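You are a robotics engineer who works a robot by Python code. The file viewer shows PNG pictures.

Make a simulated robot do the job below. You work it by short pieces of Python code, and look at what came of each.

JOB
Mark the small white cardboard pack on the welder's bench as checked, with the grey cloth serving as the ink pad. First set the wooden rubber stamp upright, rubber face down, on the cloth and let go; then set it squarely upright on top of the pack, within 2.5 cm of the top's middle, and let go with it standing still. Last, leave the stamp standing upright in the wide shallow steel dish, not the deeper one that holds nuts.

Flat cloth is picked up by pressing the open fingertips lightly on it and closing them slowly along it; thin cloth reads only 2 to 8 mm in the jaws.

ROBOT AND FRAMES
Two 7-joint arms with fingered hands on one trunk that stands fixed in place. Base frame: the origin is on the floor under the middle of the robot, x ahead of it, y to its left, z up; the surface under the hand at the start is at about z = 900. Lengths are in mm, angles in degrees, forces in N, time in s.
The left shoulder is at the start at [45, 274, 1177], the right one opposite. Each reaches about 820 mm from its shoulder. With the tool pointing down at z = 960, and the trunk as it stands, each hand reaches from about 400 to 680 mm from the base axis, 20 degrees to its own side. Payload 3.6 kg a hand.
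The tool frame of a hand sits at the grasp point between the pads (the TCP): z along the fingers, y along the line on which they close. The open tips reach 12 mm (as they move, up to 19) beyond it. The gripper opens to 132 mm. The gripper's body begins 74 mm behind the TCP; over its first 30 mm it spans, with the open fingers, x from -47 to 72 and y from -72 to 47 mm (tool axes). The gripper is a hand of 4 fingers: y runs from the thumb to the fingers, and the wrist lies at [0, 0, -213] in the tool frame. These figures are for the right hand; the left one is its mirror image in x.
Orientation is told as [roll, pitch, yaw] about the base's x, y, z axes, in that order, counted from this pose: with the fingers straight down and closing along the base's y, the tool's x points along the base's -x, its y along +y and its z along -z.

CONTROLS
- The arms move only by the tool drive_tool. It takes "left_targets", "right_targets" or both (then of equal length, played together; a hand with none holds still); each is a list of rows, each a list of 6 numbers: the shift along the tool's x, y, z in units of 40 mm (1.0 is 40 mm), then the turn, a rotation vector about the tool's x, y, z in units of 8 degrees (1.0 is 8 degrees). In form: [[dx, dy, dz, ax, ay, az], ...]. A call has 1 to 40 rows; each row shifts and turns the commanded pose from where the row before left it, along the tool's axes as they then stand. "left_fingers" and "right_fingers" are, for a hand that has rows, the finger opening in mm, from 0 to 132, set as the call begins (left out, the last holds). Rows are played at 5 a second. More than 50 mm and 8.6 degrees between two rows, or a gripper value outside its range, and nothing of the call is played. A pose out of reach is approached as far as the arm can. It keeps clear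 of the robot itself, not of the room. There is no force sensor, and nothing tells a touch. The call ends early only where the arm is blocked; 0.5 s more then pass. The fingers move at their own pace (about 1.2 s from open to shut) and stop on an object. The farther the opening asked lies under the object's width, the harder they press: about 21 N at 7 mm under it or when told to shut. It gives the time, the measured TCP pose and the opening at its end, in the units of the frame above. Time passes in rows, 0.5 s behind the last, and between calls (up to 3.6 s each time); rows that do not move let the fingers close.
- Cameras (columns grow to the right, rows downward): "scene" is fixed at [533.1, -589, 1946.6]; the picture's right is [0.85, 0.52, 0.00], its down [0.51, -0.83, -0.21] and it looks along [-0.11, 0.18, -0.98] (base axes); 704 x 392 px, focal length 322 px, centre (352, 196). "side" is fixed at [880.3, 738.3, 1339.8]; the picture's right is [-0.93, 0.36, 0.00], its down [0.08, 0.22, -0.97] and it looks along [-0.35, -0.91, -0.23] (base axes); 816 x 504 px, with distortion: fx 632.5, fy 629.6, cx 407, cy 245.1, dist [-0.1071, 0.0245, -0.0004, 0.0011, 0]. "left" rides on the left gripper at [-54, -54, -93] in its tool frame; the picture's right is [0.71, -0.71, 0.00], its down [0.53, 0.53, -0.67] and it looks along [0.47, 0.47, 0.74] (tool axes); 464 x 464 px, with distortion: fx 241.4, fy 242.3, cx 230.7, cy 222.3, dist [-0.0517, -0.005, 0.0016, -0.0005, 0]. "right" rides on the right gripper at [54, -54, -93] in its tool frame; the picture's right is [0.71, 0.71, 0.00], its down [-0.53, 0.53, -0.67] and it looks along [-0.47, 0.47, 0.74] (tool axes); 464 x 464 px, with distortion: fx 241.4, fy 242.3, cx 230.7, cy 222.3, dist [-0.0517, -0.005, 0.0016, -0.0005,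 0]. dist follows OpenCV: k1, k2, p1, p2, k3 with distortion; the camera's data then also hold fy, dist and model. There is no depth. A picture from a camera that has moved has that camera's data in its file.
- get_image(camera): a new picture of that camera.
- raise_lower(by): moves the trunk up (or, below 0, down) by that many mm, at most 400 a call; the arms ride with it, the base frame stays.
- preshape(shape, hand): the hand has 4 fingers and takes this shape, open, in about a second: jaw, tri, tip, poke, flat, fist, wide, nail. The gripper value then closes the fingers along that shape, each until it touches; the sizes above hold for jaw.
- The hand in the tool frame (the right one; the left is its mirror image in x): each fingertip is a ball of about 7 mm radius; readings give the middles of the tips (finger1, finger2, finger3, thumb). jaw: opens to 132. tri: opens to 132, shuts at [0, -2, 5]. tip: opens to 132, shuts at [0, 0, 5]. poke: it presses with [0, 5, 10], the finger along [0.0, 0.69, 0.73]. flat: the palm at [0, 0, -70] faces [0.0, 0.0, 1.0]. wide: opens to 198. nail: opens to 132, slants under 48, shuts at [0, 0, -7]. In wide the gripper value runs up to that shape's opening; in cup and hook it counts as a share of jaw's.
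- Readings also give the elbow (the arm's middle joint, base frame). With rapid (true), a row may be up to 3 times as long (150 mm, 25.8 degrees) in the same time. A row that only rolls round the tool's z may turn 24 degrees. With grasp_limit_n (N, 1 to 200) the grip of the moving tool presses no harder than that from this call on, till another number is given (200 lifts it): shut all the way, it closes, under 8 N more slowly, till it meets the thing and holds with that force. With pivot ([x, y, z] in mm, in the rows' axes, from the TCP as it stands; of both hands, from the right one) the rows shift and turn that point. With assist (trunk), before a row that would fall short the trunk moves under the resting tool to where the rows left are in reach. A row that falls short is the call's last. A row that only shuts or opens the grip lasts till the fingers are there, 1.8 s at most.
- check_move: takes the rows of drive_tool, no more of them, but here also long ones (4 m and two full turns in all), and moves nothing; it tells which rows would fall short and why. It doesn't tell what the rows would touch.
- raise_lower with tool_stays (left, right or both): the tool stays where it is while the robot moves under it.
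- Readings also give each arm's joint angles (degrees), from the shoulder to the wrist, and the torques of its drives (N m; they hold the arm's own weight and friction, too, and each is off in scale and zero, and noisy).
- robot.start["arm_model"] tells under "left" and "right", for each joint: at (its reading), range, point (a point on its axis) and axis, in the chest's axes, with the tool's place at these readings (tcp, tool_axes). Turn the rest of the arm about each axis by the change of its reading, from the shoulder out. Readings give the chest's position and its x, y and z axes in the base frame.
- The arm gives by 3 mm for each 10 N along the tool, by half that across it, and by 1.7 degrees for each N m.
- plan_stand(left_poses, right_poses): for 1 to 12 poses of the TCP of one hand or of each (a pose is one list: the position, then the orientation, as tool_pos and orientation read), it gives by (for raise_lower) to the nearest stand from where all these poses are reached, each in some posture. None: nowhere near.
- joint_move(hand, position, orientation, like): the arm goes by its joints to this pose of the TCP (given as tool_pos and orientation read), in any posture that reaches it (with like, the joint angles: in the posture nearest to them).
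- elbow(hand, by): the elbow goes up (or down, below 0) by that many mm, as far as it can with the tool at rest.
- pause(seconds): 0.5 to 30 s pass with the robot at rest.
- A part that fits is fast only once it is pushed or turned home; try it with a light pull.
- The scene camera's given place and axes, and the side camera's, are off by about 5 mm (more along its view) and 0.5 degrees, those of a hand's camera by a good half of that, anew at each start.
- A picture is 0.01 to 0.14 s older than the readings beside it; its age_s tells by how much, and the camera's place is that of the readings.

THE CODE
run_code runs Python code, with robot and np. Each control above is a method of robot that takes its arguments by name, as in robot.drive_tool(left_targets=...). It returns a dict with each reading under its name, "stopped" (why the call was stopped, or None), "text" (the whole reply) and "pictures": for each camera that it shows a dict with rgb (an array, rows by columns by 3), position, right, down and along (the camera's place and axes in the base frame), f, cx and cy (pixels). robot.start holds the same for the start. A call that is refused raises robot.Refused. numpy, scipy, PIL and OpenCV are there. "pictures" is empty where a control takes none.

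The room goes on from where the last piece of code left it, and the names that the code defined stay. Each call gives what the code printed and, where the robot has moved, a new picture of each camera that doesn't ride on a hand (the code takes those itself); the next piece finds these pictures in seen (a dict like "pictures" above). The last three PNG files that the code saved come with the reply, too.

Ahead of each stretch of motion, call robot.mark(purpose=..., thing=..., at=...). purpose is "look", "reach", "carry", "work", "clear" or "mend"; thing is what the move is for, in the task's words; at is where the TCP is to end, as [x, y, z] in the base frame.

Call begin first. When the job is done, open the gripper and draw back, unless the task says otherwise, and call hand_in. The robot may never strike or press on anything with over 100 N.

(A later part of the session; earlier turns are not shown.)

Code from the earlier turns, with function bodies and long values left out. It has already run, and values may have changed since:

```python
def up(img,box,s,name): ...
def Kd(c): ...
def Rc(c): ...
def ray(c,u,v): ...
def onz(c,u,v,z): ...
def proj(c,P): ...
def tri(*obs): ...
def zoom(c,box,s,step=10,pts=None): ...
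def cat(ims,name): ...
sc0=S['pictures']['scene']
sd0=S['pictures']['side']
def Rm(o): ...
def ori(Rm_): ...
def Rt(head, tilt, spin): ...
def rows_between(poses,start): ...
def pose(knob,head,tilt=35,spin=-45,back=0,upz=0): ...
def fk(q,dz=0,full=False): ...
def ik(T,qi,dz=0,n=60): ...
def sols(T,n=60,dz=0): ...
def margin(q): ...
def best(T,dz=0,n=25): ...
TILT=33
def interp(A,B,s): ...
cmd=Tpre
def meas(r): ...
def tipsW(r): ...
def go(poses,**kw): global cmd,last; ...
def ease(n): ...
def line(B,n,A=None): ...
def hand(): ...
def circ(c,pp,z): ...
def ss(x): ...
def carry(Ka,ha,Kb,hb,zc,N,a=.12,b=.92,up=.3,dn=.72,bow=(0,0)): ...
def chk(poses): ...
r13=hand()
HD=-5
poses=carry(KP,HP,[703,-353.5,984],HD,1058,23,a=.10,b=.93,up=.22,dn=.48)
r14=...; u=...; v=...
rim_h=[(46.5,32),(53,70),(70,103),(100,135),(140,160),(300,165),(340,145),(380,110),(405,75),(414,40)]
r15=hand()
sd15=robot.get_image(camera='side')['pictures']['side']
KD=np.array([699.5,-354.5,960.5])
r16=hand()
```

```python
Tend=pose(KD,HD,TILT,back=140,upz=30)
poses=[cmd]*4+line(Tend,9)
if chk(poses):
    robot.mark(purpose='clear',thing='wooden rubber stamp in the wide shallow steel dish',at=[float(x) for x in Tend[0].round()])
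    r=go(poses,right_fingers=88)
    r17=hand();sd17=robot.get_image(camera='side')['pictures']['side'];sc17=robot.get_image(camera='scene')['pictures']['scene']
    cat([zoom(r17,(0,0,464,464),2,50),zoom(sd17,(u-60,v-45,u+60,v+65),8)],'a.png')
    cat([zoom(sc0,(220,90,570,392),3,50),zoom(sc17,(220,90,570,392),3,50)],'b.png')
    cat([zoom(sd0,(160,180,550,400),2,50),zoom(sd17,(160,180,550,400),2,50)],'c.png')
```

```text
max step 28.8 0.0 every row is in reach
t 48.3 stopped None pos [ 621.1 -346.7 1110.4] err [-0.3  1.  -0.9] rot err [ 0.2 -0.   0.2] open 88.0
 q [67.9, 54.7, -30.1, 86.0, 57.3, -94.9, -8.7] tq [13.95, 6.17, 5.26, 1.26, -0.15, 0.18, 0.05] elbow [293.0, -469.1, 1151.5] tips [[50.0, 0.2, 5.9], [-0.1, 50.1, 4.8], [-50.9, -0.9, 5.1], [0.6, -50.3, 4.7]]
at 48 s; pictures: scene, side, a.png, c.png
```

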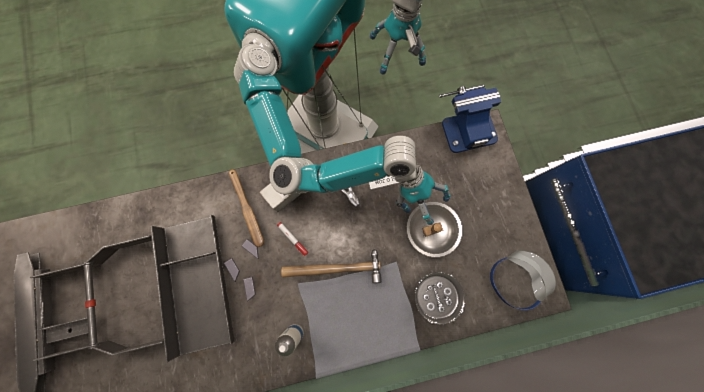

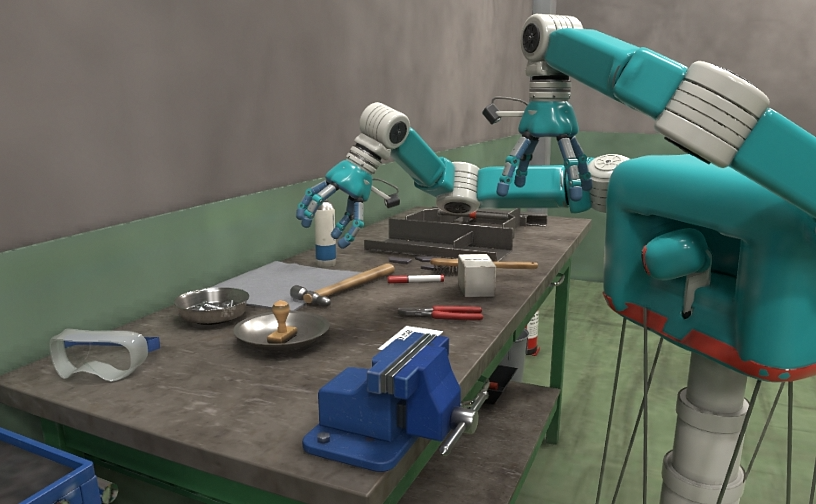

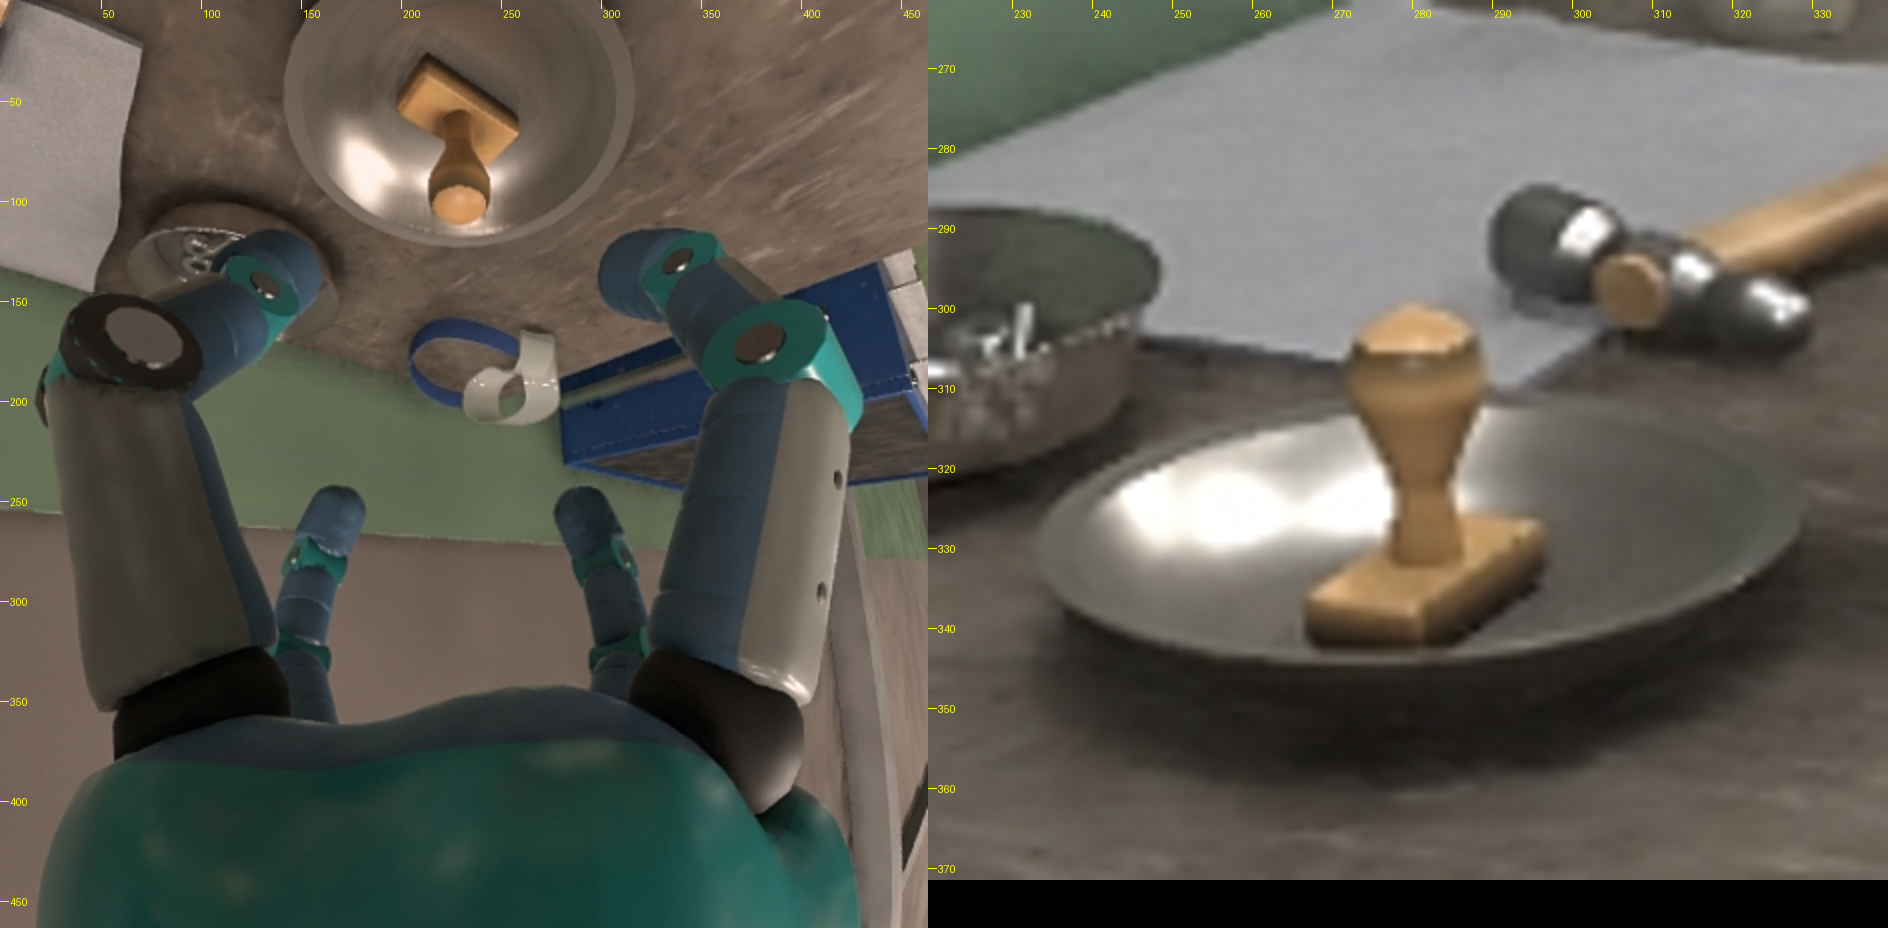

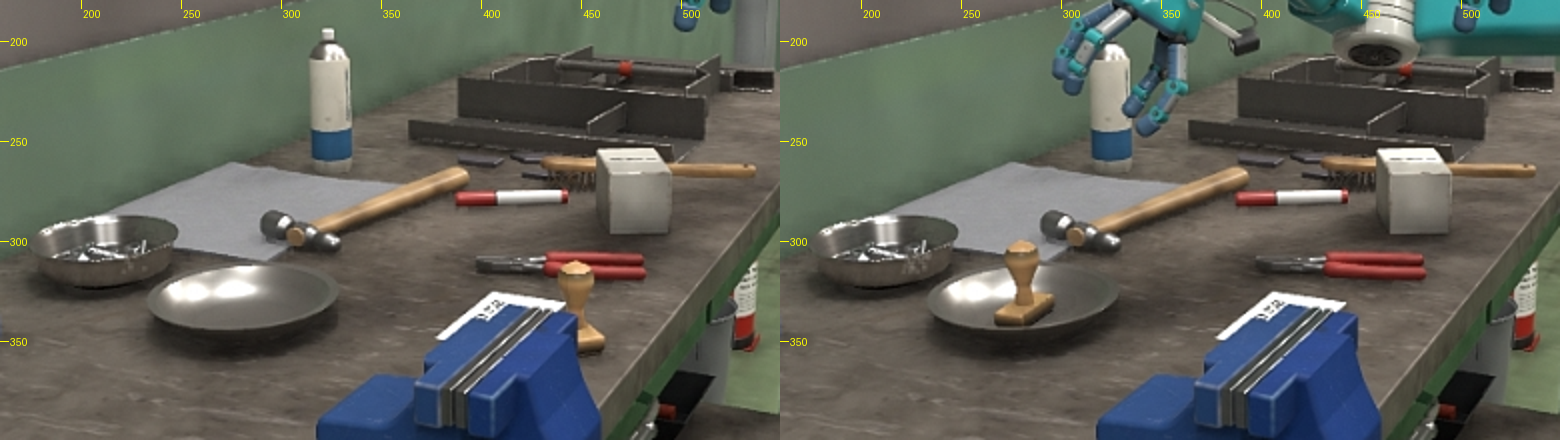

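Request:
hand_in()

```text
Handed in.
```

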